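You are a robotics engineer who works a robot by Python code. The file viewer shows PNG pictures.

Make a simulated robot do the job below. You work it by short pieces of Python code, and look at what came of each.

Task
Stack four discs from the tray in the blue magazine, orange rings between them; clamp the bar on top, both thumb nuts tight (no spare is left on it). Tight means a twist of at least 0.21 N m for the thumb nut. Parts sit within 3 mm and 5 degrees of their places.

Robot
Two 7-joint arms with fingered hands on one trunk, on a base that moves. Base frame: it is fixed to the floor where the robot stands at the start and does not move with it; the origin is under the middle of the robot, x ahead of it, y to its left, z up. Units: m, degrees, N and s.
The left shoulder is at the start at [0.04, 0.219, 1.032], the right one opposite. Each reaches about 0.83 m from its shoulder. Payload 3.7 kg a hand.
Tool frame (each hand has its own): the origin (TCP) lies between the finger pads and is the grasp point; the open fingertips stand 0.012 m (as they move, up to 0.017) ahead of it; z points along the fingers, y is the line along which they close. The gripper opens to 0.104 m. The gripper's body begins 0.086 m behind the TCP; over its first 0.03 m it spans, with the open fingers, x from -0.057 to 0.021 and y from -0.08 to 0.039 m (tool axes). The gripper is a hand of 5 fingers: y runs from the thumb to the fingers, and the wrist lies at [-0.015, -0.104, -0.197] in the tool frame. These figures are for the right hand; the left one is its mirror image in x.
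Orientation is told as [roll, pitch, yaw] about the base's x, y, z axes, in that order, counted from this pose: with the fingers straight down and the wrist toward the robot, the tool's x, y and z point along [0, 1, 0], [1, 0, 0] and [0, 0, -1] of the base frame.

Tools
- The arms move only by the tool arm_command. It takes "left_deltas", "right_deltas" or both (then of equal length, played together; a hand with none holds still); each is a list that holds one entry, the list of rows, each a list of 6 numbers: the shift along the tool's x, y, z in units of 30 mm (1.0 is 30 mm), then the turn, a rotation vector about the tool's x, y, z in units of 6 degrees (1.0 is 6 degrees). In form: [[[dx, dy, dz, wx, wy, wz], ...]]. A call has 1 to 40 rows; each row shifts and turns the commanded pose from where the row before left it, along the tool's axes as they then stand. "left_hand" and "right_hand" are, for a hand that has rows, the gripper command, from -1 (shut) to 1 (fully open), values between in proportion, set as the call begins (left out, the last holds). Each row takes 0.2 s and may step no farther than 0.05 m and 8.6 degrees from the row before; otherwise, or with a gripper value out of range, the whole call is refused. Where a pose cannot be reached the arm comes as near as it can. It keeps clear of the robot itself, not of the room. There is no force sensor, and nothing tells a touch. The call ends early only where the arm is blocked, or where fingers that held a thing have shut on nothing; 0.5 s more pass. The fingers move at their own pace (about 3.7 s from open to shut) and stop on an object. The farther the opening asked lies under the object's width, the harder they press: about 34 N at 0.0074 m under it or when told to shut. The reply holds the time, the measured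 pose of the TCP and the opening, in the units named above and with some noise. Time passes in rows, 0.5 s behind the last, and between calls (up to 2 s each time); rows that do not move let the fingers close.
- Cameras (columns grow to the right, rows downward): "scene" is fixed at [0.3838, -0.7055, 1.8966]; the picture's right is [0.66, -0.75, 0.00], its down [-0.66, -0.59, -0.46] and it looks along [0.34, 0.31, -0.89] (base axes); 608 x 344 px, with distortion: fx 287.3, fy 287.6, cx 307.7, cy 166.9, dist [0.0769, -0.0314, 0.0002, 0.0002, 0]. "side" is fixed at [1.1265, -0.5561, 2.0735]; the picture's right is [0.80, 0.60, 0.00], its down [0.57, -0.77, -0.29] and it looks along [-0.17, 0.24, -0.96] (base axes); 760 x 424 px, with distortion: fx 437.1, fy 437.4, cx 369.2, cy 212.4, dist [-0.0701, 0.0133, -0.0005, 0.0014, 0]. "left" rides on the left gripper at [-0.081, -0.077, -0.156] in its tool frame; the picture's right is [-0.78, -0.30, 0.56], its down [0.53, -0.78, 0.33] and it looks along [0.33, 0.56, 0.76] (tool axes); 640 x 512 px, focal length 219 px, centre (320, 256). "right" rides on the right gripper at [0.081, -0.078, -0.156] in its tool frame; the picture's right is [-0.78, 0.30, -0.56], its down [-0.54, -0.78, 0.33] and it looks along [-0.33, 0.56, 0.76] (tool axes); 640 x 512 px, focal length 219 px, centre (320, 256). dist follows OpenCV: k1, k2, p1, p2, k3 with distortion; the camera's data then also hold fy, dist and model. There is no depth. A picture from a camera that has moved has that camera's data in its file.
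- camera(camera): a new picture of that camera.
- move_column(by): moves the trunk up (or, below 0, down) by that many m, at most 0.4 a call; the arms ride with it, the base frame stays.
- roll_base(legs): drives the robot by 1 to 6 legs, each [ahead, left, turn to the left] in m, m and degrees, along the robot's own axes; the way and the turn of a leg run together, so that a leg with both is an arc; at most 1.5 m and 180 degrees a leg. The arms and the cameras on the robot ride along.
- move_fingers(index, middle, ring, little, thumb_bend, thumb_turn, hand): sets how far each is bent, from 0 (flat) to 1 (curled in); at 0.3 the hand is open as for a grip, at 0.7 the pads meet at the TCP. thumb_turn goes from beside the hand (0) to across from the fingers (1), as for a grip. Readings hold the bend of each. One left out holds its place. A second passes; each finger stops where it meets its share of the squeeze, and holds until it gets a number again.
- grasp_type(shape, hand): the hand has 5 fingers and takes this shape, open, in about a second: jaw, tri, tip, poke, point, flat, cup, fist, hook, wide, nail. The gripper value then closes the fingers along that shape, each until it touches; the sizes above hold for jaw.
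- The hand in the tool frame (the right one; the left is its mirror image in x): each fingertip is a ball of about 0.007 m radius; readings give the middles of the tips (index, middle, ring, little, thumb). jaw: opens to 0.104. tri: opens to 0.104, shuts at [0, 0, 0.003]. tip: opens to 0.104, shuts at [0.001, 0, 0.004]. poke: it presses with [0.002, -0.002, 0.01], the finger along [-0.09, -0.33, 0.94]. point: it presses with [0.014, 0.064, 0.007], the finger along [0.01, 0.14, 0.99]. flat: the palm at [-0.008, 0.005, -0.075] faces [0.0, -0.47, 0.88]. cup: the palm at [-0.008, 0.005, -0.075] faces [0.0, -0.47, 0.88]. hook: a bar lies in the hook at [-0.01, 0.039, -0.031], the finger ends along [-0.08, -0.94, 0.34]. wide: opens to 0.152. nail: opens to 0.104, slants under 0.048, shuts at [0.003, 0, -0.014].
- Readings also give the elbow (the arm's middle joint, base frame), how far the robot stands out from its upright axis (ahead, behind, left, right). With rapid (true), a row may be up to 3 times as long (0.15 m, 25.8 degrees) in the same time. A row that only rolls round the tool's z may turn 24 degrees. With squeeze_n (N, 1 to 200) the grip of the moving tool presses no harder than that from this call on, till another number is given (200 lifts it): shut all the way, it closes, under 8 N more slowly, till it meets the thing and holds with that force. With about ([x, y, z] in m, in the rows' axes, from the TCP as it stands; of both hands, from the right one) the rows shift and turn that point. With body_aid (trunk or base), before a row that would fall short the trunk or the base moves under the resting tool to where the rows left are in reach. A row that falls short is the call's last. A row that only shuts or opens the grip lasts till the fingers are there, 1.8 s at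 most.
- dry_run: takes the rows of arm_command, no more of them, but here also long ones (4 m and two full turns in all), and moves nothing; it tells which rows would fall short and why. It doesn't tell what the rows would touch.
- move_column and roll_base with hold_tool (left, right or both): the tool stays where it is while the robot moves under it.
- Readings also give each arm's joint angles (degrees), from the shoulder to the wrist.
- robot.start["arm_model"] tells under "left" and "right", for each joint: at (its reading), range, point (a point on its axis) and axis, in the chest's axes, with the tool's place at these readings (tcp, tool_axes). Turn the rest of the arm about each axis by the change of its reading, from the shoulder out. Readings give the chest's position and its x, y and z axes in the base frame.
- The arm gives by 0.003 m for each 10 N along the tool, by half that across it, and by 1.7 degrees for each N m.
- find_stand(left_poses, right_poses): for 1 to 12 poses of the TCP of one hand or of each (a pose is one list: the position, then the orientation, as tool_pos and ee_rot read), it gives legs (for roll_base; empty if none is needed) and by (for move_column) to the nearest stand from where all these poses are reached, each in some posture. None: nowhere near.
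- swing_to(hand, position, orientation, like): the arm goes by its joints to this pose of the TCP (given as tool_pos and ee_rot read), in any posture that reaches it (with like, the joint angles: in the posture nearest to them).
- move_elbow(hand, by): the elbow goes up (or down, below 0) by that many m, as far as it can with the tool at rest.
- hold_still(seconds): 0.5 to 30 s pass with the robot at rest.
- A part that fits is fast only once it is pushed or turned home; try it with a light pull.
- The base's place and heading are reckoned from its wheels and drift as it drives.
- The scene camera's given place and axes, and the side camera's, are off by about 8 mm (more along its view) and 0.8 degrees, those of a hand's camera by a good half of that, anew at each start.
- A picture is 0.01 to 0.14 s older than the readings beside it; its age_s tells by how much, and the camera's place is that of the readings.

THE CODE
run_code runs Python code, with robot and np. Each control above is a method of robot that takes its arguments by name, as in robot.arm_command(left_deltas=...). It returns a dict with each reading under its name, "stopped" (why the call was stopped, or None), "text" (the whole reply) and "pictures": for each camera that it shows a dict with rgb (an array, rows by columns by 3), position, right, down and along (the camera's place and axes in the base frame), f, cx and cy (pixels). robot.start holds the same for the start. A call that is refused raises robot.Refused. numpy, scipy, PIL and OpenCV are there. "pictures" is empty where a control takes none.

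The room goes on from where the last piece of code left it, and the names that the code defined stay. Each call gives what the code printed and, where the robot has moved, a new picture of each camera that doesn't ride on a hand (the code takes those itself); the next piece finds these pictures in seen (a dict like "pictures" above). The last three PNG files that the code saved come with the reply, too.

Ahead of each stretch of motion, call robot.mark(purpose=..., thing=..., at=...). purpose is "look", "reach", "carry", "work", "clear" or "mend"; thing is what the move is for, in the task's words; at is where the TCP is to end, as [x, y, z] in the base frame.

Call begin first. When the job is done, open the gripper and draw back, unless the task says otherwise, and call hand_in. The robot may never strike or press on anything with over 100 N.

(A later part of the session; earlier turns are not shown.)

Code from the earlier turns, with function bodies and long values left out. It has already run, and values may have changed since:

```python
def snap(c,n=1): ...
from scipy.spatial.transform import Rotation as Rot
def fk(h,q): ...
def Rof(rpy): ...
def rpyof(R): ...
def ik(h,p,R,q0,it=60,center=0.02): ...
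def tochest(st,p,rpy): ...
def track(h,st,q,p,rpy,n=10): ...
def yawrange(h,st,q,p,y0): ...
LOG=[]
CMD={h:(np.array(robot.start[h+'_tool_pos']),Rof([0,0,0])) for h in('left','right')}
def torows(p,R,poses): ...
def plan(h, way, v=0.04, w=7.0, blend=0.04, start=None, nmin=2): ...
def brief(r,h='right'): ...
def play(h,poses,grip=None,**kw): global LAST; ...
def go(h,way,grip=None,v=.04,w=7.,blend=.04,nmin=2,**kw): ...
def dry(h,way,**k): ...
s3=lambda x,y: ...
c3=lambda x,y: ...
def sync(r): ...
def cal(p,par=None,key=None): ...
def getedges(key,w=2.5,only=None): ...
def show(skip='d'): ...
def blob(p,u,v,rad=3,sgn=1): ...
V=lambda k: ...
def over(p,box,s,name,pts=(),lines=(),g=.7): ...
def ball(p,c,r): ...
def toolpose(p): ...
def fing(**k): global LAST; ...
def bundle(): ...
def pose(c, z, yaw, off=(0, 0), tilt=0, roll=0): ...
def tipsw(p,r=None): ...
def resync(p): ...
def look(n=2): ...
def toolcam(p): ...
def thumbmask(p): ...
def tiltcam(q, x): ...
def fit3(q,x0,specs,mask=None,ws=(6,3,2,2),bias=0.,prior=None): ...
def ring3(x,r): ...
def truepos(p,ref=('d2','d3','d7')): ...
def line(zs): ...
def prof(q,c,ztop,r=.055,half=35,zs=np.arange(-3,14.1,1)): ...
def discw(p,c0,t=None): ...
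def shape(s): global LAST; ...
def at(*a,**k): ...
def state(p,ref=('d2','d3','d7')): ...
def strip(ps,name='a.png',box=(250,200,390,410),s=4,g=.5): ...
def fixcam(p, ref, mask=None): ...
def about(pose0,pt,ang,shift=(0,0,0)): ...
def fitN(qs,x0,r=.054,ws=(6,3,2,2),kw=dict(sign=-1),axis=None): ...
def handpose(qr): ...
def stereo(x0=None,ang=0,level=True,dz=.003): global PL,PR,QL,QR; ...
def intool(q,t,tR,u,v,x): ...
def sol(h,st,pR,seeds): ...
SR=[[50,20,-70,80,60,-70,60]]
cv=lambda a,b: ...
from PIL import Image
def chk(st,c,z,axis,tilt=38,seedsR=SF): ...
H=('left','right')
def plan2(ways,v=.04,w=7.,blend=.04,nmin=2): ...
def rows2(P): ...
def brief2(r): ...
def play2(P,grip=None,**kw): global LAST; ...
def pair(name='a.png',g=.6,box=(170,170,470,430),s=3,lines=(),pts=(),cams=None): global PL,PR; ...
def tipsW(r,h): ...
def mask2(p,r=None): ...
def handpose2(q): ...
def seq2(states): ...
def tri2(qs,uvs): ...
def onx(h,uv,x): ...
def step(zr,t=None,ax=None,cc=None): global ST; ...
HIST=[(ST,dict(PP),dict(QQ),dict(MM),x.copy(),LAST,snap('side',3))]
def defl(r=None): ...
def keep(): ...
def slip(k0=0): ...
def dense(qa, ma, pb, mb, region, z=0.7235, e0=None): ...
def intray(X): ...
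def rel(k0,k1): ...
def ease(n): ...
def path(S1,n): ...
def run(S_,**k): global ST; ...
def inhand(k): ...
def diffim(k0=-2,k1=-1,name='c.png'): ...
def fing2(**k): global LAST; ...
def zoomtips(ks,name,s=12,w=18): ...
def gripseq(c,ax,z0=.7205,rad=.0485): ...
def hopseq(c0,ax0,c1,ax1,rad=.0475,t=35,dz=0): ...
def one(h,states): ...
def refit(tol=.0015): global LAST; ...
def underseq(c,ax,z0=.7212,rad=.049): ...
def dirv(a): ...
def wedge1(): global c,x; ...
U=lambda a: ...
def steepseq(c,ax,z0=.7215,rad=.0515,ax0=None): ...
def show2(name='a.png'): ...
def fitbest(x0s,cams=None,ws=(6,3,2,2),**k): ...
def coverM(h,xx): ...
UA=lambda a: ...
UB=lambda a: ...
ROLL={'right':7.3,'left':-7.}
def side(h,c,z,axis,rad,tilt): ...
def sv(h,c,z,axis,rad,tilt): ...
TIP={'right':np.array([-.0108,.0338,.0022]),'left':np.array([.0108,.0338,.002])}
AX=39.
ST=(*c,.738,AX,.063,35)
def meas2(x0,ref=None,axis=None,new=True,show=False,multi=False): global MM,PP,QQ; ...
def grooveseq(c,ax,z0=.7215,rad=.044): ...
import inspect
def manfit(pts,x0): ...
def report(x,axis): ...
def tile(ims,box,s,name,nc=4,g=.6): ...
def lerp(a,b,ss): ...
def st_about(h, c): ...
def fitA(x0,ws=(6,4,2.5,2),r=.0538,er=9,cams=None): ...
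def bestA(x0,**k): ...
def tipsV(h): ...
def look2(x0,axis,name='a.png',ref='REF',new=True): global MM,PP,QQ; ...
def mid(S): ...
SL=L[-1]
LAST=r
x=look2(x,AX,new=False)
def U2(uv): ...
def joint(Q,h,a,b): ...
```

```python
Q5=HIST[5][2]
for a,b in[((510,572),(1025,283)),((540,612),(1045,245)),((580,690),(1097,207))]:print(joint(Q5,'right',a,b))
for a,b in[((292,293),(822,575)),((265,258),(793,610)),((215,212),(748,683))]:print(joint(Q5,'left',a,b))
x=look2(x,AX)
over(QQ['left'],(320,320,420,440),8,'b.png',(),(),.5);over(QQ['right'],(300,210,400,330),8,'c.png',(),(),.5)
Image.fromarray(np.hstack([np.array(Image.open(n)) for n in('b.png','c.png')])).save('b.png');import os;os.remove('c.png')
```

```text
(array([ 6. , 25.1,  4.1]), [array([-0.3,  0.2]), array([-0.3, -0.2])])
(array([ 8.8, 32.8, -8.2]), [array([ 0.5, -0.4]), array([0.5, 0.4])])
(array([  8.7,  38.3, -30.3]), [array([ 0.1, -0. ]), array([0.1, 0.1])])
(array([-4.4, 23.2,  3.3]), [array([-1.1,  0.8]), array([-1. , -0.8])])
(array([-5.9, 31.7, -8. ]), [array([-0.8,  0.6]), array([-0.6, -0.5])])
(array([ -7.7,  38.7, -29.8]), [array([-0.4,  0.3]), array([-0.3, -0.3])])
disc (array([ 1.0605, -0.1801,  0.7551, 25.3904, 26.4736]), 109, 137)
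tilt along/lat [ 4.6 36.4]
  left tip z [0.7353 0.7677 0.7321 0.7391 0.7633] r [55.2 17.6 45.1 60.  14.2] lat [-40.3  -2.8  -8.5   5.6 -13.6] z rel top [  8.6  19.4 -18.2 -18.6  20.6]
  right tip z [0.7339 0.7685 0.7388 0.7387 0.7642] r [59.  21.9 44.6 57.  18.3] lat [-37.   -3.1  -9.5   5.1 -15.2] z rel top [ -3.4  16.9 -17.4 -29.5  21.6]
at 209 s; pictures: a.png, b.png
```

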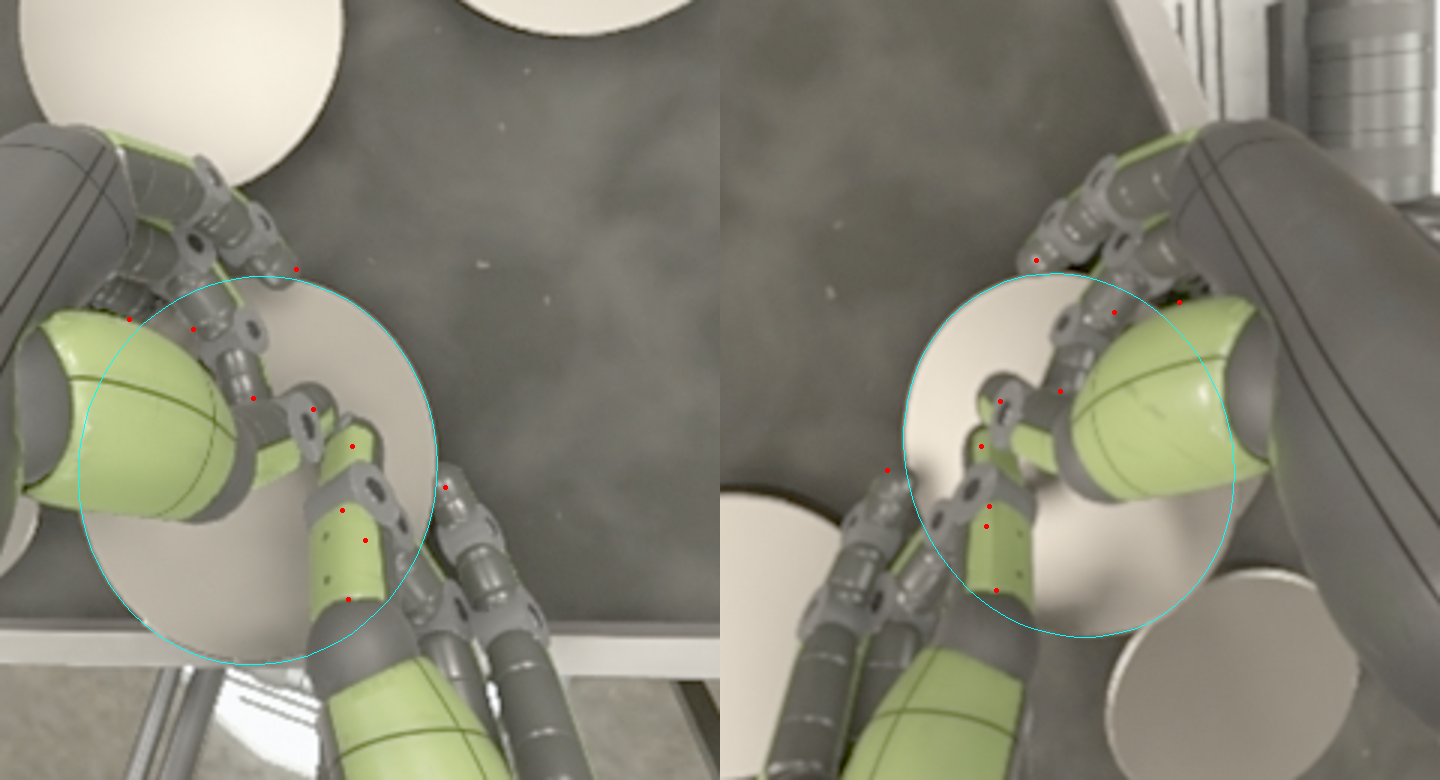

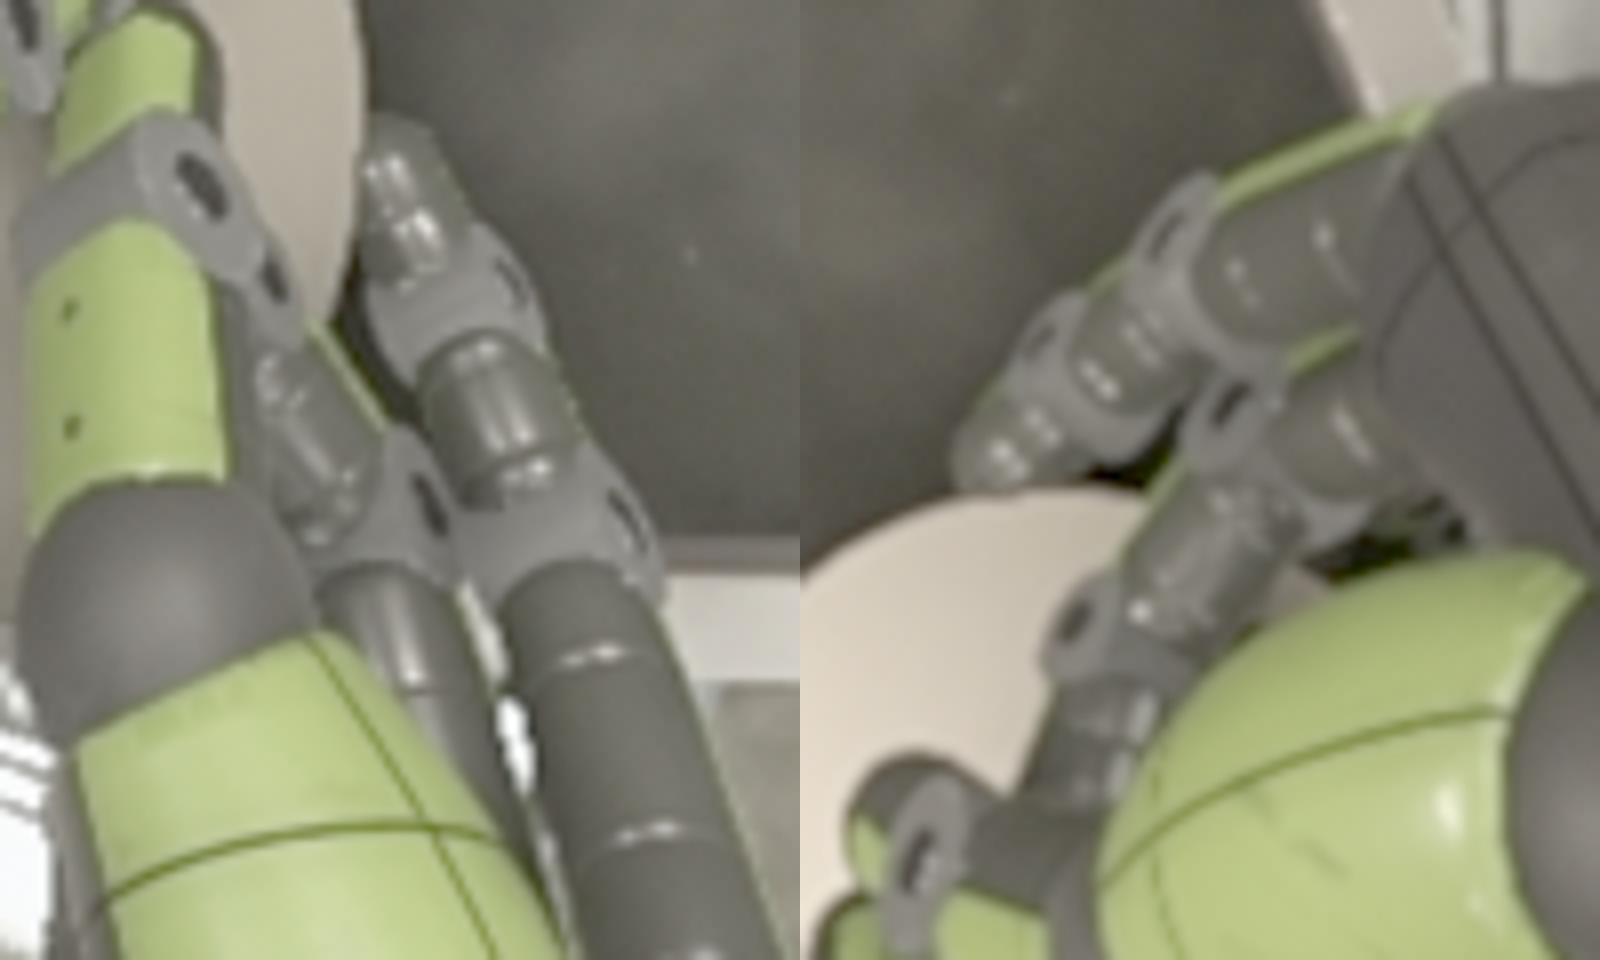

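```python
def Rt(axis,tilt,h='right',roll=0):
    yaw=axis-180 if h=='right' else axis
    return Rof([0,0,yaw])@Rot.from_rotvec([tilt,0,0],degrees=True).as_matrix()@Rot.from_rotvec([0,roll,0],degrees=True).as_matrix()
def ikw(h,st,p,R,q0,it=150):
    Rz=Rot.from_euler('z',st[2],degrees=True).as_matrix();o=np.array([st[0],st[1],st[3]])
    q,e=ik(h,Rz.T@(np.array(p)-o),Rz.T@R,q0,it=it);pts=fk(h,q)[2]@Rz.T+o;return q,e,pts
st=(.604,-.151,-14.6,1.142)
qR=LAST['right_joint angles'];qL=LAST['left_joint angles']
for nm,p,axs,ts in[('rim',(1.065,-.37,.74),(70,97),(35,50,65)),('mag',(.8735,-.621,.78),(9,99),(35,50,65)),('maghi',(.8735,-.621,.88),(9,99),(50,70)),('exit99',(.885,-.69,.755),(99,),(35,50)),('exit9',(.805,-.632,.755),(9,),(35,50))]:
    for ax in axs:
        for t in ts:
            for sd in(qR,SR[0]):
                q,e,pts=ikw('right',st,p,Rt(ax,t),sd);print(nm,ax,t,np.round(q),round(e*1e3),'elb',np.round(pts[3],2),'wr',np.round(pts[5],2),end=' | ')
            print()
for p in[(1.06,-.27,.735),(1.04,-.1,.735),(1.02,.02,.735),(1.19,-.09,.735),(1.23,-.22,.735),(1.17,.04,.735)]:
    for ax in(50,70,97):
        q,e,pts=ikw('left',st,p,Rt(ax,35,'left'),qL);print('L',p,ax,np.round(q),round(e*1e3),'elb',np.round(pts[3],2))
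```

```text
rim 70 35 [  73.   27.  -99.   81. -104.   74.  -27.] 0 elb [ 0.82 -0.56  1.06] wr [ 1.04 -0.39  0.96] | rim 70 35 [ 51.  24. -64.  81.  53. -93. 144.] 0 elb [ 0.79 -0.54  0.97] wr [ 1.04 -0.39  0.96] | 
rim 70 50 [  66.   35.  -90.   83. -101.   64.  -37.] 0 elb [ 0.78 -0.59  1.03] wr [ 1.02 -0.44  0.95] | rim 70 50 [ 44.  29. -54.  83.  59. -83. 136.] 0 elb [ 0.75 -0.56  0.95] wr [ 1.02 -0.44  0.95] | 
rim 70 65 [ 57.  40. -81.  81. -91.  55. -52.] 0 elb [ 0.75 -0.61  1.01] wr [ 1.   -0.49  0.92] | rim 70 65 [ 39.  33. -50.  81.  72. -72. 125.] 0 elb [ 0.72 -0.57  0.94] wr [ 1.   -0.49  0.92] | 
rim 97 35 [  73.   26.  -98.   78. -104.   73.  -57.] 0 elb [ 0.83 -0.56  1.06] wr [ 1.05 -0.4   0.96] | rim 97 35 [ 62.  26. -80.  78.  65. -83. 120.] 0 elb [ 0.81 -0.56  1.01] wr [ 1.05 -0.4   0.96] | 
rim 97 50 [ 68.  30. -90.  72. -92.  69. -72.] 0 elb [ 0.81 -0.57  1.04] wr [ 1.06 -0.46  0.95] | rim 97 50 [ 59.  29. -75.  72.  78. -77. 107.] 0 elb [ 0.79 -0.57  1.  ] wr [ 1.06 -0.46  0.95] | 
rim 97 65 [ 62.  30. -83.  61. -78.  69. -89.] 0 elb [ 0.8  -0.57  1.01] wr [ 1.07 -0.51  0.92] | rim 97 65 [ 55.  28. -67.  61.  89. -77.  92.] 0 elb [ 0.79 -0.56  0.98] wr [ 1.07 -0.51  0.92] | 
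mag 9 35 [  54.   79.  -77.  111. -105.   74.   10.] 0 elb [ 0.58 -0.69  1.1 ] wr [ 0.84 -0.61  1.  ] | mag 9 35 [   3.   43.    3.  111.   46. -112.  169.] 3 elb [ 0.56 -0.59  0.91] wr [ 0.84 -0.61  1.  ] | 
mag 9 50 [  36.   87.  -66.  117. -110.   51.   11.] 0 elb [ 0.53 -0.68  1.12] wr [ 0.79 -0.62  0.99] | mag 9 50 [  -5.   25.   23.  116.   36. -108.  151.] 0 elb [ 0.55 -0.51  0.86] wr [ 0.79 -0.62  0.99] | 
mag 9 65 [  26.   92.  -68.  118. -121.   25.   17.] 0 elb [ 0.52 -0.68  1.14] wr [ 0.74 -0.63  0.96] | mag 9 65 [  63.   93. -105.  118.   61.  -26.  169.] 106 elb [ 0.51 -0.68  1.14] wr [ 0.73 -0.63  0.96] | 
mag 99 35 [  57.   77.  -78.  101. -104.   72.  -87.] 0 elb [ 0.59 -0.69  1.1 ] wr [ 0.86 -0.65  1.  ] | mag 99 35 [ 44.  76. -63. 101.  74. -75.  92.] 0 elb [ 0.58 -0.68  1.08] wr [ 0.86 -0.65  1.  ] | 
mag 99 50 [  56.   74.  -76.   88.  -85.   73. -104.] 0 elb [ 0.6  -0.68  1.09] wr [ 0.87 -0.71  0.99] | mag 99 50 [ 44.  73. -62.  88.  91. -76.  76.] 0 elb [ 0.59 -0.68  1.07] wr [ 0.87 -0.71  0.99] | 
mag 99 65 [  54.   69.  -76.   72.  -69.   80. -119.] 0 elb [ 0.62 -0.68  1.07] wr [ 0.88 -0.76  0.96] | mag 99 65 [ 44.  68. -60.  72. 105. -84.  62.] 0 elb [ 0.61 -0.67  1.05] wr [ 0.88 -0.76  0.96] | 
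maghi 9 50 [ 48.  94. -62. 124. -97.  64.   7.] 0 elb [ 0.51 -0.68  1.16] wr [ 0.79 -0.62  1.09] | maghi 9 50 [ 45.  95. -59. 124.  83. -63. 169.] 76 elb [ 0.51 -0.68  1.16] wr [ 0.79 -0.62  1.09] | 
maghi 9 70 [  38.  105.  -69.  127. -103.   26.    6.] 0 elb [ 0.48 -0.66  1.2 ] wr [ 0.72 -0.63  1.05] | maghi 9 70 [  94.  106. -115.  127.   76.  -41.  169.] 44 elb [ 0.44 -0.65  1.13] wr [ 0.72 -0.63  1.05] | 
maghi 99 50 [  72.   80.  -80.   95.  -81.   85. -100.] 0 elb [ 0.58 -0.69  1.12] wr [ 0.87 -0.71  1.09] | maghi 99 50 [ 64.  79. -70.  95.  98. -87.  80.] 0 elb [ 0.58 -0.69  1.12] wr [ 0.87 -0.71  1.09] | 
maghi 99 70 [  70.   74.  -82.   76.  -62.   91. -115.] 0 elb [ 0.61 -0.69  1.11] wr [ 0.88 -0.77  1.05] | maghi 99 70 [ 61.  74. -70.  76. 115. -94.  66.] 0 elb [ 0.61 -0.68  1.1 ] wr [ 0.88 -0.77  1.05] | 
exit99 99 35 [  57.   73.  -80.   84.  -99.   68. -102.] 0 elb [ 0.61 -0.68  1.09] wr [ 0.87 -0.72  0.98] | exit99 99 35 [ 44.  72. -61.  84.  76. -72.  77.] 0 elb [ 0.6  -0.68  1.07] wr [ 0.87 -0.72  0.98] | 
exit99 99 50 [  57.   68.  -78.   66.  -81.   74. -120.] 0 elb [ 0.63 -0.68  1.07] wr [ 0.88 -0.78  0.96] | exit99 99 50 [ 47.  66. -62.  66.  92. -79.  61.] 0 elb [ 0.62 -0.67  1.05] wr [ 0.88 -0.78  0.96] | 
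exit9 9 35 [  33.   88.  -67.  117. -108.   63.    9.] 0 elb [ 0.53 -0.68  1.12] wr [ 0.78 -0.62  0.98] | exit9 9 35 [ -14.   39.   17.  117.   43. -109.  161.] 0 elb [ 0.5  -0.56  0.9 ] wr [ 0.78 -0.62  0.98] | 
exit9 9 50 [  23.   96.  -68.  119. -113.   36.   11.] 0 elb [ 0.51 -0.68  1.16] wr [ 0.72 -0.63  0.96] | exit9 9 50 [  68.   96. -110.  119.   67.  -40.  169.] 78 elb [ 0.49 -0.67  1.14] wr [ 0.72 -0.63  0.96] | 
L (1.06, -0.27, 0.735) 50 [  73.   14.  -99.   76. -105.   75.  -49.] 0 elb [1.   0.03 1.05]
L (1.06, -0.27, 0.735) 70 [  73.   14. -100.   79. -105.   75.  -27.] 0 elb [1.   0.04 1.05]
L (1.06, -0.27, 0.735) 97 [  72.   14. -100.   81. -105.   76.    2.] 0 elb [1.   0.03 1.04]
L (1.04, -0.1, 0.735) 50 [  68.   44.  -97.  103. -113.   74.  -52.] 0 elb [0.97 0.2  1.05]
L (1.04, -0.1, 0.735) 70 [  67.   45.  -96.  105. -113.   75.  -31.] 0 elb [0.96 0.2  1.05]
L (1.04, -0.1, 0.735) 97 [  66.   45.  -96.  107. -114.   76.   -1.] 0 elb [0.96 0.2  1.04]
L (1.02, 0.02, 0.735) 50 [  57.   65.  -86.  112. -116.   72.  -65.] 0 elb [0.89 0.29 1.06]
L (1.02, 0.02, 0.735) 70 [  56.   66.  -86.  114. -116.   73.  -43.] 0 elb [0.89 0.29 1.06]
L (1.02, 0.02, 0.735) 97 [  55.   66.  -86.  116. -117.   73.  -14.] 0 elb [0.89 0.3  1.06]
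L (1.19, -0.09, 0.735) 50 [  72.   31.  -93.   62. -100.   72.  -82.] 0 elb [0.99 0.13 1.05]
L (1.19, -0.09, 0.735) 70 [  71.   33.  -93.   66. -102.   73.  -60.] 0 elb [0.99 0.14 1.05]
L (1.19, -0.09, 0.735) 97 [  71.   34.  -93.   70. -102.   74.  -30.] 0 elb [0.99 0.14 1.05]
L (1.23, -0.22, 0.735) 50 [  72.   -9.  -90.    5.  -96.   71. -104.] 39 elb [ 0.97 -0.09  1.05]
L (1.23, -0.22, 0.735) 70 [ 72.  -1. -90.  18. -98.  73. -75.] 1 elb [ 0.98 -0.05  1.04]
L (1.23, -0.22, 0.735) 97 [ 72.   4. -92.  30. -98.  75. -40.] 0 elb [ 0.99 -0.02  1.04]
L (1.17, 0.04, 0.735) 50 [  68.   51.  -90.   73. -101.   70.  -90.] 0 elb [0.95 0.23 1.06]
L (1.17, 0.04, 0.735) 70 [  67.   52.  -90.   77. -102.   71.  -68.] 0 elb [0.95 0.24 1.06]
L (1.17, 0.04, 0.735) 97 [  67.   54.  -90.   81. -103.   71.  -39.] 0 elb [0.94 0.24 1.06]
at 209 s; pictures: none, as the robot has not moved
```

```python
SRt=tuple(mid(ST))
def two(Ls,Rs,**k):
    global SL,SRt
    n=max(len(Ls or []),len(Rs or []))
    Ls=list(Ls or [SL]);Rs=list(Rs or [SRt]);Ls+=[Ls[-1]]*(n-len(Ls));Rs+=[Rs[-1]]*(n-len(Rs))
    r=play2({'left':one('left',Ls),'right':one('right',Rs)},**k);SL=tuple(Ls[-1]);SRt=tuple(Rs[-1]);return r
def shift(S,d=(0,0),dz=0,da=0,dt=0):return tuple(np.array(S,float)+np.r_[d[0],d[1],dz,da,0,dt])
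prof_=[(.001,-.001),(.003,-.003),(.0055,-.005),(.008,-.006),(.011,-.0065),(.014,-.007),(.017,-.007),(.020,-.007),(.023,-.006),(.025,-.004)]
Ls=[shift(SL,o*dirv(33),dz*.6) for o,dz in prof_];Rs=[shift(SRt,-o*dirv(39),dz) for o,dz in prof_]
robot.mark(purpose='mend',thing='disc',at=list(one('right',Rs)[-1][0]))
r=two(Ls,Rs);defl()
for i in range(4):snap('left',1)
x=look2(np.array([1.065,-.19,.733,3,3]),AX);print(LAST['left_fingertips'],LAST['right_fingertips'])
```

```text
Traceback (most recent call last):
  File "code153", line 12, in <module>
    r=two(Ls,Rs);defl()
  File "code153", line 7, in two
    r=play2({'left':one('left',Ls),'right':one('right',Rs)},**k);SL=tuple(Ls[-1]);SRt=tuple(Rs[-1]);return r
  File "code71", line 21, in play2
    r=robot.arm_command(**a,**kw);LOG.append({k:v for k,v in r.items() if k!='pictures'});LAST=r
Refused: row 1 steps farther than a row can; nothing moved
at 209 s; pictures: scene, side
```

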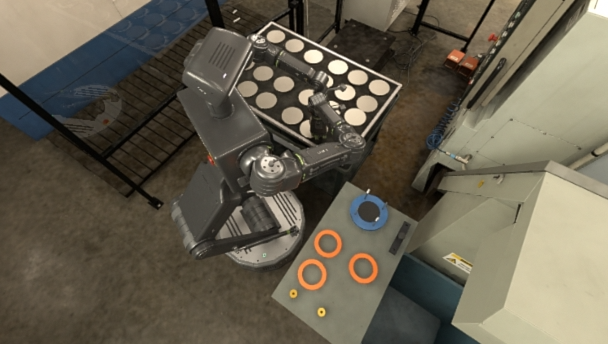

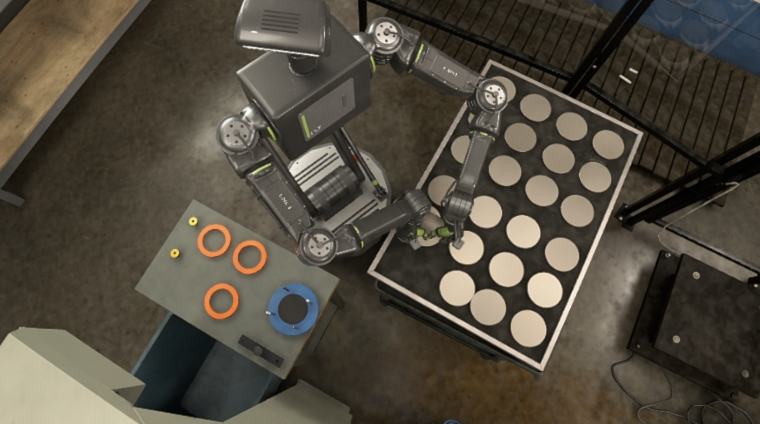

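```python
SRt=tuple(np.r_[np.array(ST[:2])-ST[4]*dirv(ST[3]),ST[2],ST[3],0,ST[5]])
print(one('right',[SRt])[0][0]-CMD['right'][0],one('left',[SL])[0][0]-CMD['left'][0])
assert np.abs(one('right',[SRt])[0][0]-CMD['right'][0]).max()<1e-4
Rs=[shift(SRt,-o*dirv(39),dz) for o,dz in prof_]
robot.mark(purpose='mend',thing='disc',at=list(one('right',Rs)[-1][0]))
r=two(Ls,Rs);defl()
for i in range(4):snap('left',1)
x=look2(np.array([1.065,-.19,.733,3,3]),AX);print(LAST['left_fingertips'],LAST['right_fingertips'])
```

```text
[0. 0. 0.] [0. 0. 0.]
t 211.8 stop None chest z 1.1423 base [0.604, -0.1509, -14.6]
  left [ 1.1049 -0.1747  0.756 ] [-6.9, 38.0, 30.9] err [-1.6  2.9  1. ] q [  72.   32.  -93.   84. -104.   70.  -77.] tips [-0.0054  0.0339  0.0032] [ 0.0103 -0.0055 -0.0094] w [ 1.1294 -0.1667  0.7331  1.0996 -0.1646  0.7658]
  right [ 1.0433 -0.2264  0.7554] [7.6, 38.2, -140.8] err [ 2.2 -0.3 -0.2] q [  73.    9. -101.   90. -113.   79.   38.] tips [0.0034 0.0302 0.005 ] [-0.0093 -0.0053 -0.0106] w [ 1.0296 -0.2428  0.7332  1.0354 -0.2192  0.766 ]
  give left [ 0.2  0.6 -0.1] [ 0.3  -0.14  0.03] bend [0.49, 0.77, 0.56]
  give right [ 0.5 -1.5  0.4] [-0.39 -0.32 -0.4 ] bend [0.51, 0.77, 0.51]
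disc (array([  1.0489,  -0.1847,   0.7315, -11.5138, -14.4119]), 71, 91)
tilt along/lat [ -4. -18.]
  left tip z [0.7337 0.7663 0.7373 0.7379 0.7619] r [82.3 60.9 67.7 91.3 54. ] lat [-36.1 -27.   -0.7  10.4 -35.5] z rel top [-14.8  24.    1.    3.6  17.5]
  right tip z [0.7327 0.7654 0.7334 0.7352 0.7599] r [60.5 40.4 55.7 66.7 39.9] lat [-30.8 -26.8  -2.7  12.9 -35.7] z rel top [-5.1 29.1  5.  12.7 19.6]
[[-0.0054, 0.0339, 0.0032], [0.0103, -0.0055, -0.0094], [0.032, 0.022, 0.0035], [0.045, 0.0383, -0.0116], [-0.0003, -0.0122, 0.0028]] [[0.0034, 0.0302, 0.005], [-0.0093, -0.0053, -0.0106], [-0.0258, 0.0329, -0.002], [-0.0417, 0.0397, -0.0119], [0.0003, -0.0121, 0.0031]]
at 212 s; pictures: scene, side, a.png
```

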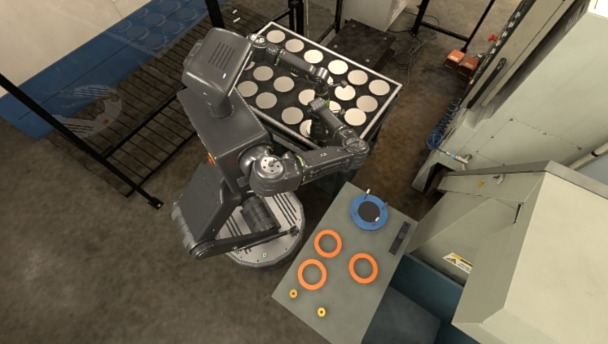

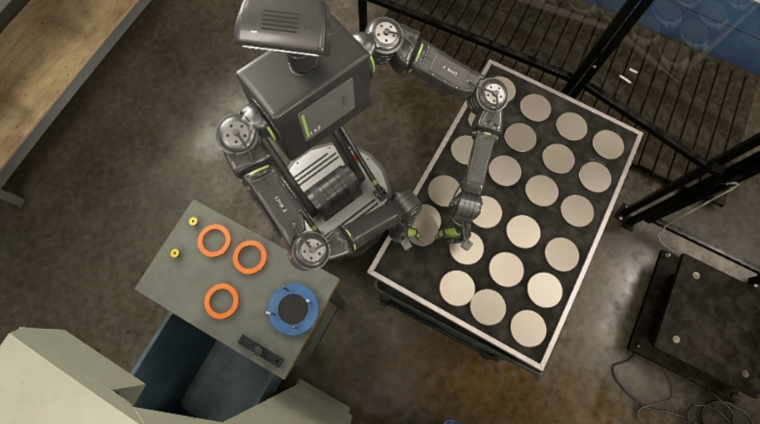

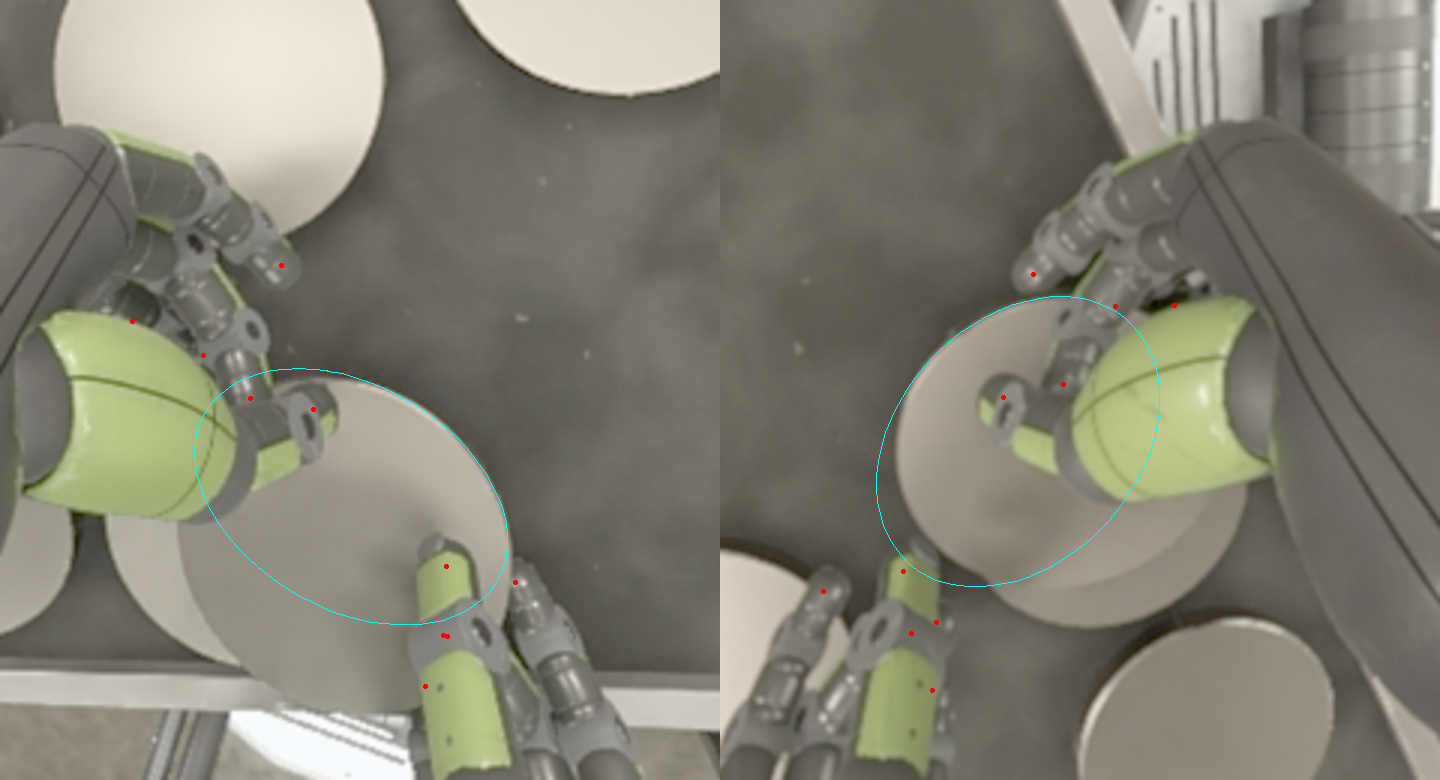

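```python
pl=np.array([(280,380),(330,377),(400,400),(470,460),(508,540),(510,600),(400,712),(330,708),(240,665),(195,600),(178,530)])/3+[220,180]-.5
pr=(np.array([(1050,297),(980,315),(920,370),(896,450),(910,520),(960,570),(1040,590),(1130,575),(1200,510)])-[720,0])/3+[220,180]-.5
x=manfit({'left':pl,'right':pr},np.array([1.035,-.178,.74,0,0]));print(x)
x=look2(x,AX,new=False);R_=ring3(x,.054);print(R_[R_[:,2].argmin()],R_[R_[:,2].argmax()])
x3=fitA(np.array([1.0398,-.1518,.7243,0,0]),cams=[(QQ[h],coverM(h,x)) for h in H]);print(x3)
```

```text
[ 1.7  0.8 -1.  -1.7 -0.7  0.3  0.8 -0.6  0.4 -0.7 -0.6  0.4  1.2  0.2 -1.   0.3  0.6 -0.6  1.1 -0.1]
[ 1.0414 -0.1849  0.7426 -2.6793  6.6195]
disc (array([ 1.041 , -0.1847,  0.7418, -2.9963,  8.1854]), 175, 190)
tilt along/lat [8.2 2.8]
  left tip z [0.7337 0.7663 0.7373 0.7379 0.7619] r [91.5 58.4 73.6 96.4 52.3] lat [-43.1 -21.2  -4.5   7.2 -31.7] z rel top [ 5.6 33.7  6.3  9.6 27.9]
  right tip z [0.7327 0.7654 0.7334 0.7352 0.7599] r [57.6 36.  48.6 59.1 35.9] lat [-37.  -20.6  -7.1  10.  -32.2] z rel top [-13.9  20.6 -15.2 -15.7  17.6]
[ 1.0912 -0.1665  0.7337] [ 0.9909 -0.2029  0.75  ]
(array([ 1.03  , -0.1514,  0.7246,  1.1701,  0.5125]), 90, 90)
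at 212 s; pictures: a.png
```

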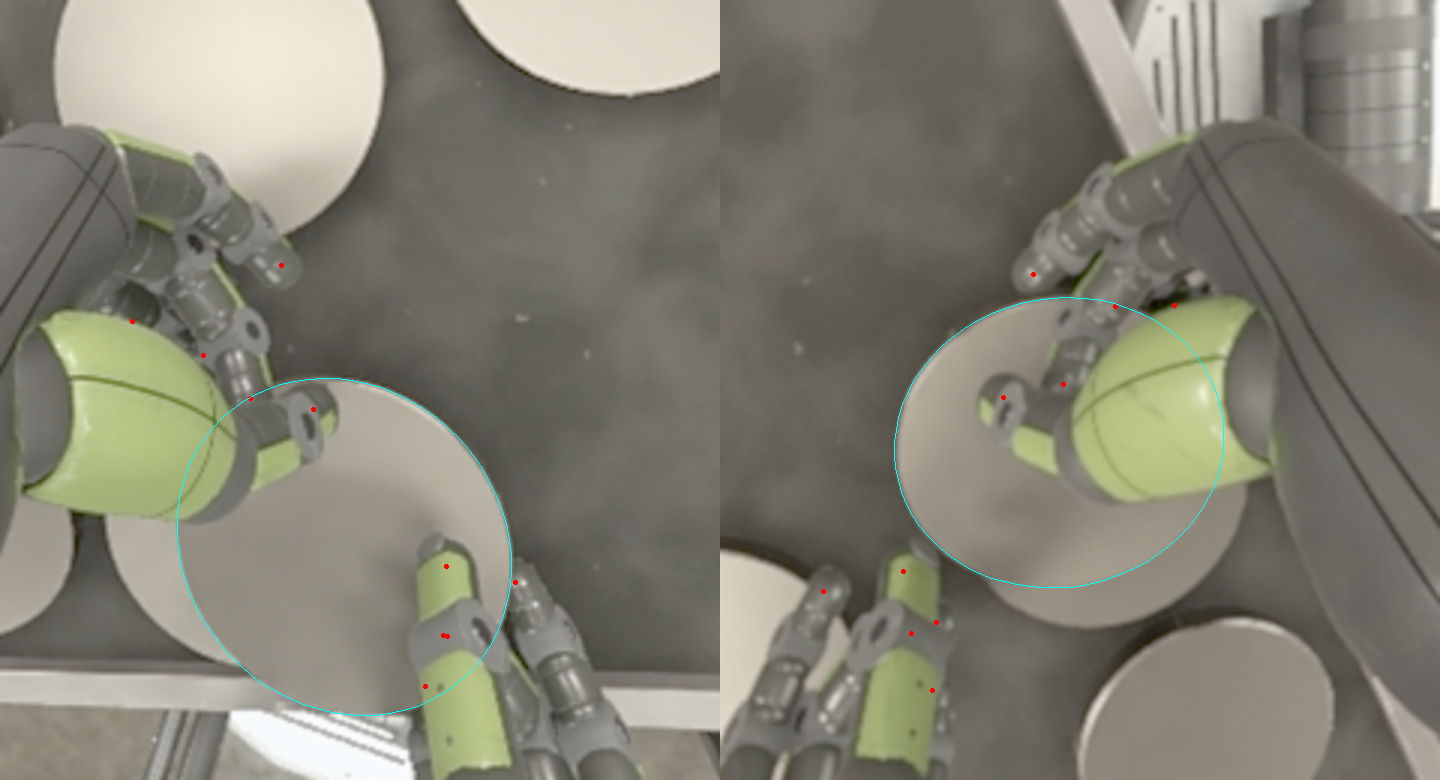

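```python
def fing1(h,**k):
    global LAST
    r=robot.move_fingers(hand=h,**k);LAST=r;LOG.append(r);print(r['time'],r['stopped'],h,r[h+'_bend'],r[h+'_fingertips']);return r
robot.mark(purpose='reach',thing='disc',at=list(CMD['left'][0]))
r=fing1('left',index=.565,middle=.565,ring=.565,little=.56,thumb_bend=.4,thumb_turn=0.1)
for i in range(4):snap('left',1)
x=look2(x,AX)
```

```text
213.2 None left [0.56, 0.56, 0.56, 0.56, 0.42, 0.65] [[-0.0053, 0.0252, 0.0043], [0.011, 0.0244, 0.0036], [0.0268, 0.0258, 0.0012], [0.0433, 0.0287, -0.013], [-0.0543, -0.0462, -0.0091]]
disc (array([ 1.0412, -0.1837,  0.7419, -4.2467,  6.8857]), 163, 188)
tilt along/lat [8. 1.]
  left tip z [0.7379 0.7374 0.737  0.7448 0.7969] r [83.7 77.6 77.3 87.7 83.5] lat [-43.1 -26.8 -11.2   5.5 -82.4] z rel top [ 6.8  6.2  6.  15.1 58.9]
  right tip z [0.7326 0.7658 0.7326 0.7357 0.7603] r [58.5 37.3 48.1 59.8 37.3] lat [-37.5 -22.1  -8.1   9.5 -33.5] z rel top [-15.   20.3 -16.  -14.8  16.9]
at 213 s; pictures: scene, side, a.png
```

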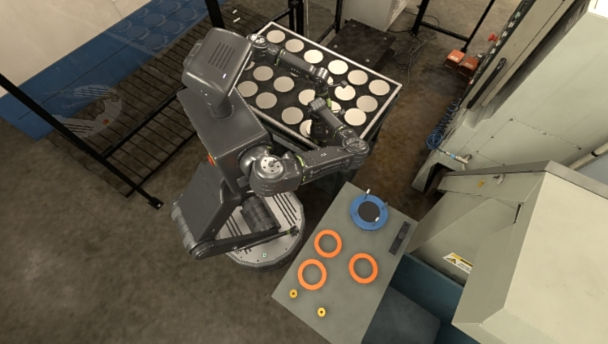

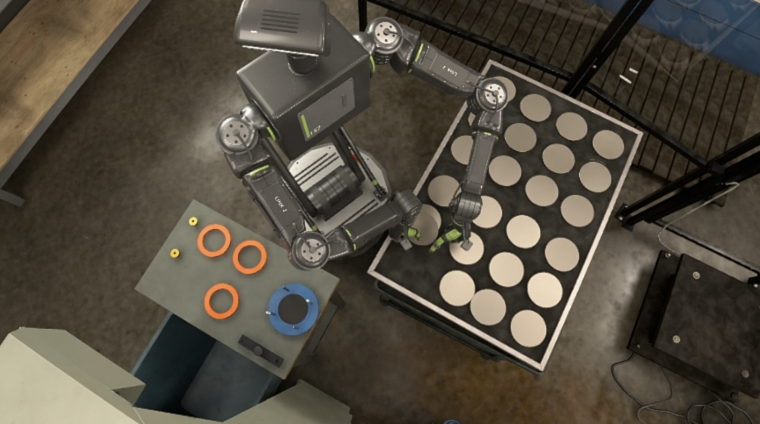

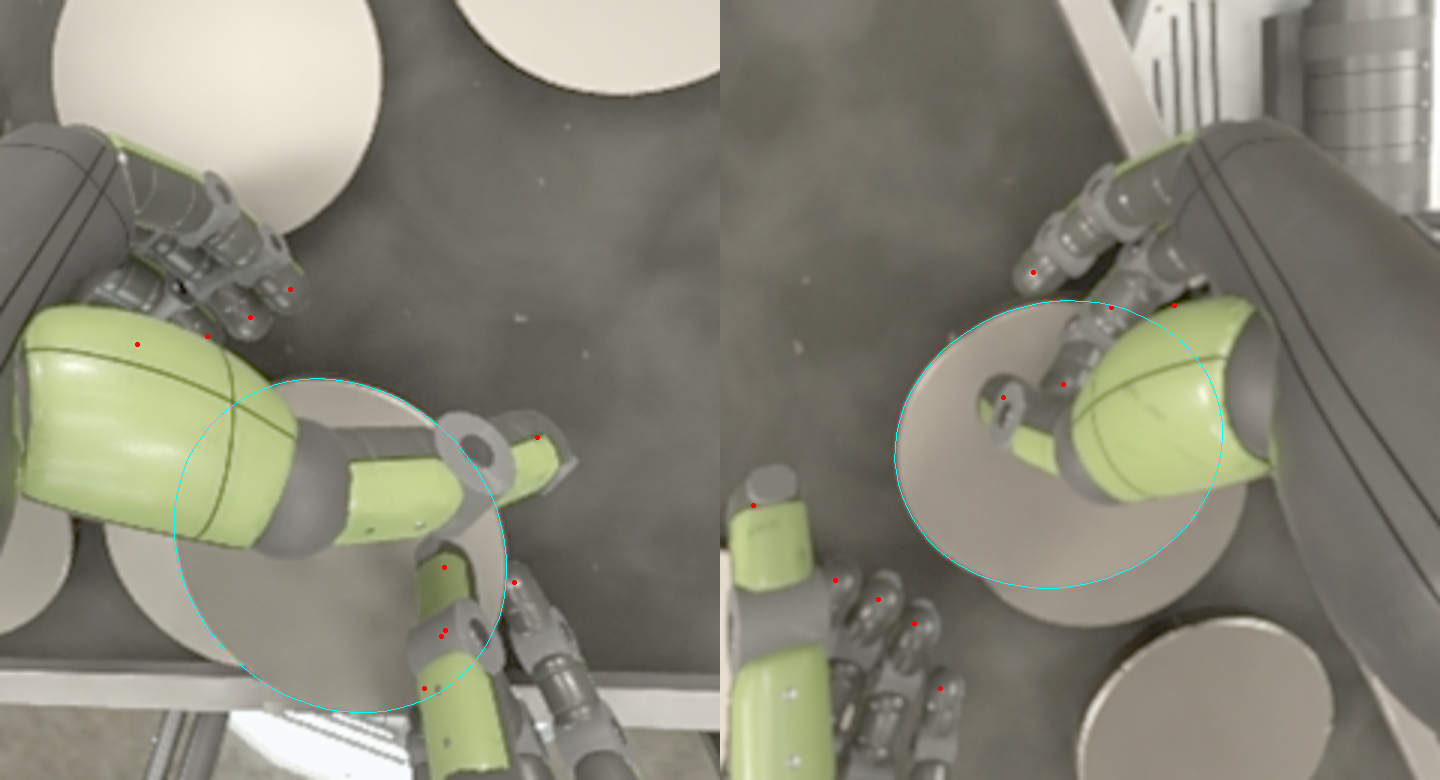

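```python
r=fing1('left',thumb_bend=.4,thumb_turn=0.0)
for i in range(3):snap('left',1)
pair('a.png',g=.5,box=(160,130,640,500),s=2)
```

```text
214.5 None left [0.56, 0.56, 0.56, 0.56, 0.41, 0.2] [[-0.0053, 0.0252, 0.0043], [0.011, 0.0244, 0.0036], [0.0268, 0.0258, 0.0012], [0.0426, 0.0277, -0.0133], [-0.0971, -0.0289, -0.052]]
at 215 s; pictures: scene, side, a.png
```

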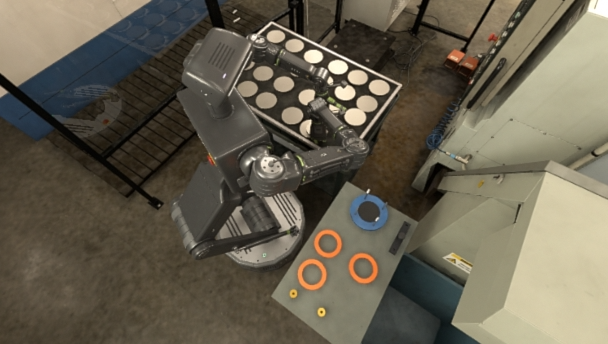

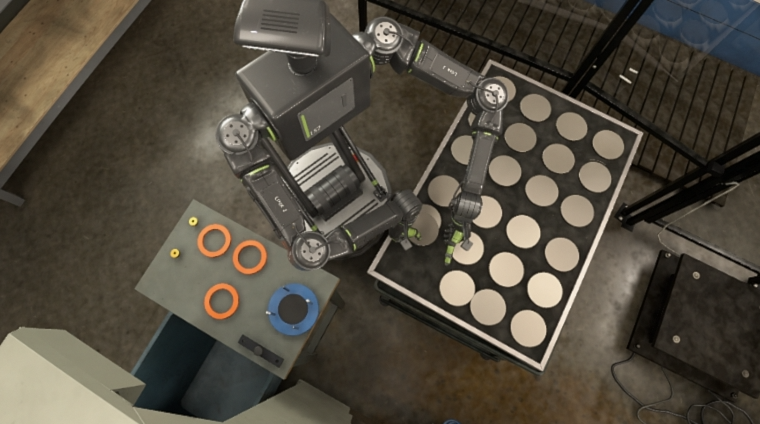

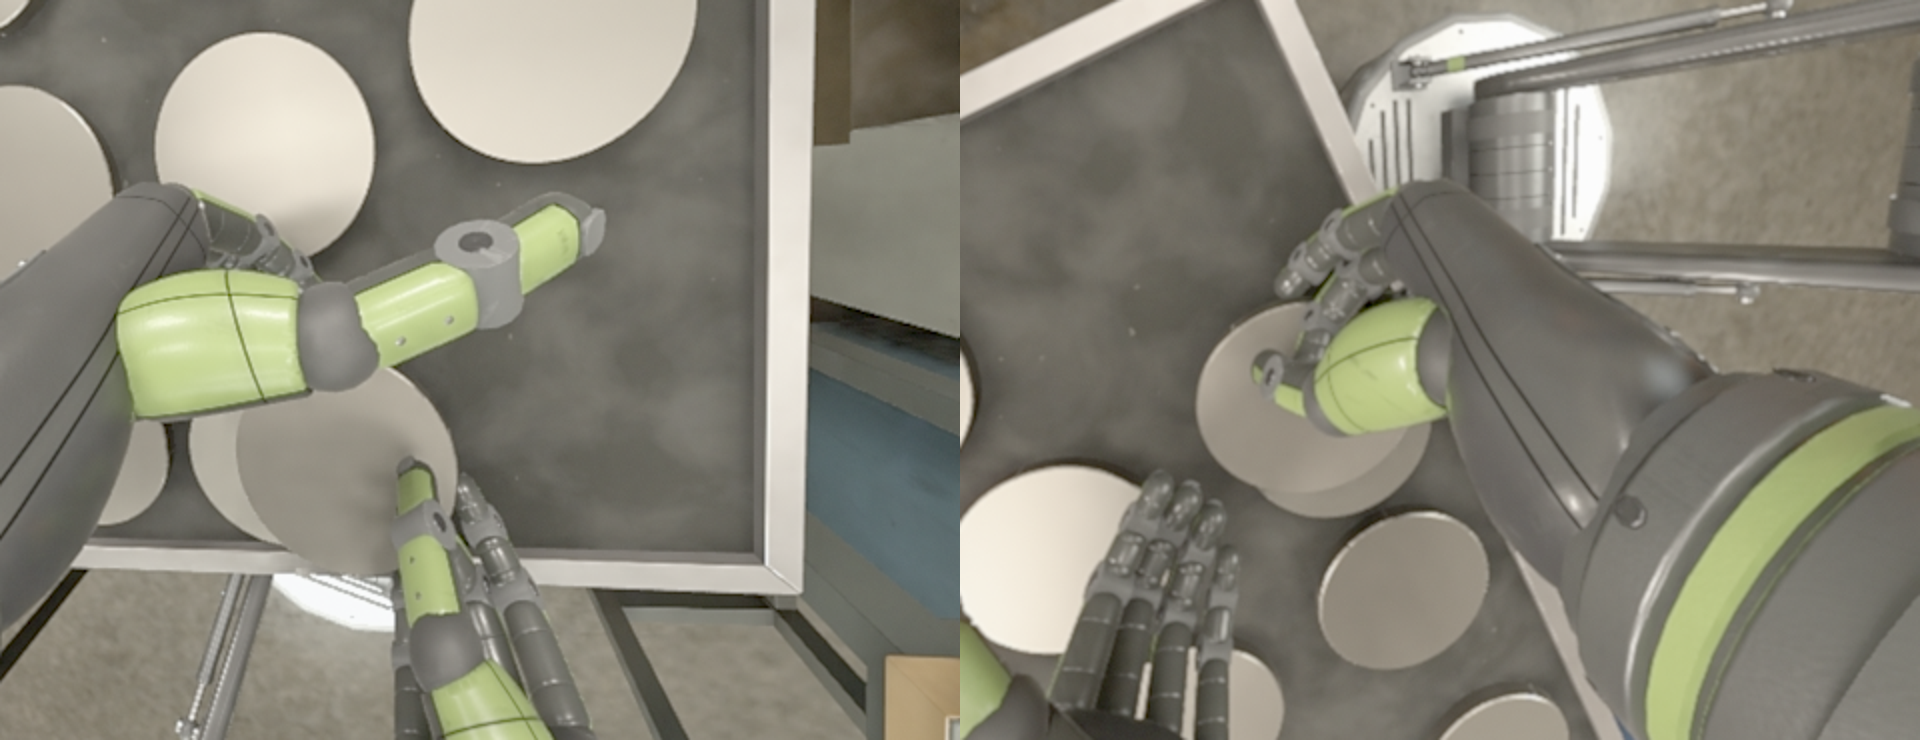

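```python
TIP['left']=np.array([.0028,.0248,.004]);ROLL['left']=0
def W(h,S):return sv(h,S[:2],*S[2:])
def padrows(P):
    n=max(len(P[h]) for h in H)
    return {h:list(P[h])+[(P[h][-1] if len(P[h]) else CMD[h])]*(n-len(P[h])) for h in H}
S1=(1.0445,-.144,.7378,85,0,45)
PL_=plan('left',[W('left',(1.085,-.150,.757,55,0,42)),W('left',(1.0445,-.144,.756,85,0,45)),W('left',S1)],v=.02,w=7,blend=.015)
n=len(PL_);print(n)
Rs=[SRt]*(n-3)+[shift(SRt,dz=d) for d in(-.002,-.0045,-.0055)]+[shift(SRt,o*dirv(255),-.0055) for o in(.002,.008,.016,.022,.024)]
robot.mark(purpose='mend',thing='disc',at=list(one('right',Rs)[-1][0]))
r=play2(padrows({'left':PL_,'right':one('right',Rs)}));SL=S1;SRt=Rs[-1];defl();print(LAST['left_fingertips'],LAST['right_fingertips'])
for i in range(4):snap('left',1)
pair('a.png',g=.5,box=(160,130,640,500),s=2)
```

```text
11
t 218.2 stop None chest z 1.1419 base [0.604, -0.1509, -14.6]
  left [ 1.0469 -0.1593  0.7611] [-0.2, 44.8, 85.2] err [0.4 1.  4.9] q [  66.   42.  -90.  105. -110.   71.  -16.] tips [-0.0052  0.0216  0.0053] [0.011  0.0252 0.003 ] w [ 1.0531 -0.1482  0.7421  1.0373 -0.1427  0.7412]
  right [ 1.0346 -0.2492  0.7503] [7.2, 38.1, -141.0] err [-0.3  0.1  0.2] q [  73.   13. -102.   93. -114.   78.   36.] tips [0.004  0.0257 0.0054] [-0.0094 -0.0048 -0.0094] w [ 1.0241 -0.2637  0.7306  1.027  -0.2418  0.7597]
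  give left [ 1.  -1.5  3. ] [ 0.48 -0.22  0.49] bend [0.59, 0.57, 0.56]
  give right [ 1.1 -0.9  0.4] [-0.1  -0.14 -0.25] bend [0.55, 0.77, 0.56]
[[-0.0052, 0.0216, 0.0053], [0.011, 0.0252, 0.003], [0.0268, 0.0258, 0.0012], [0.0426, 0.0277, -0.0133], [-0.1046, -0.0167, -0.0759]] [[0.004, 0.0257, 0.0054], [-0.0094, -0.0048, -0.0094], [-0.0252, 0.0289, -0.003], [-0.0417, 0.0397, -0.0119], [0.0006, -0.0118, 0.0031]]
at 218 s; pictures: scene, side, a.png
```

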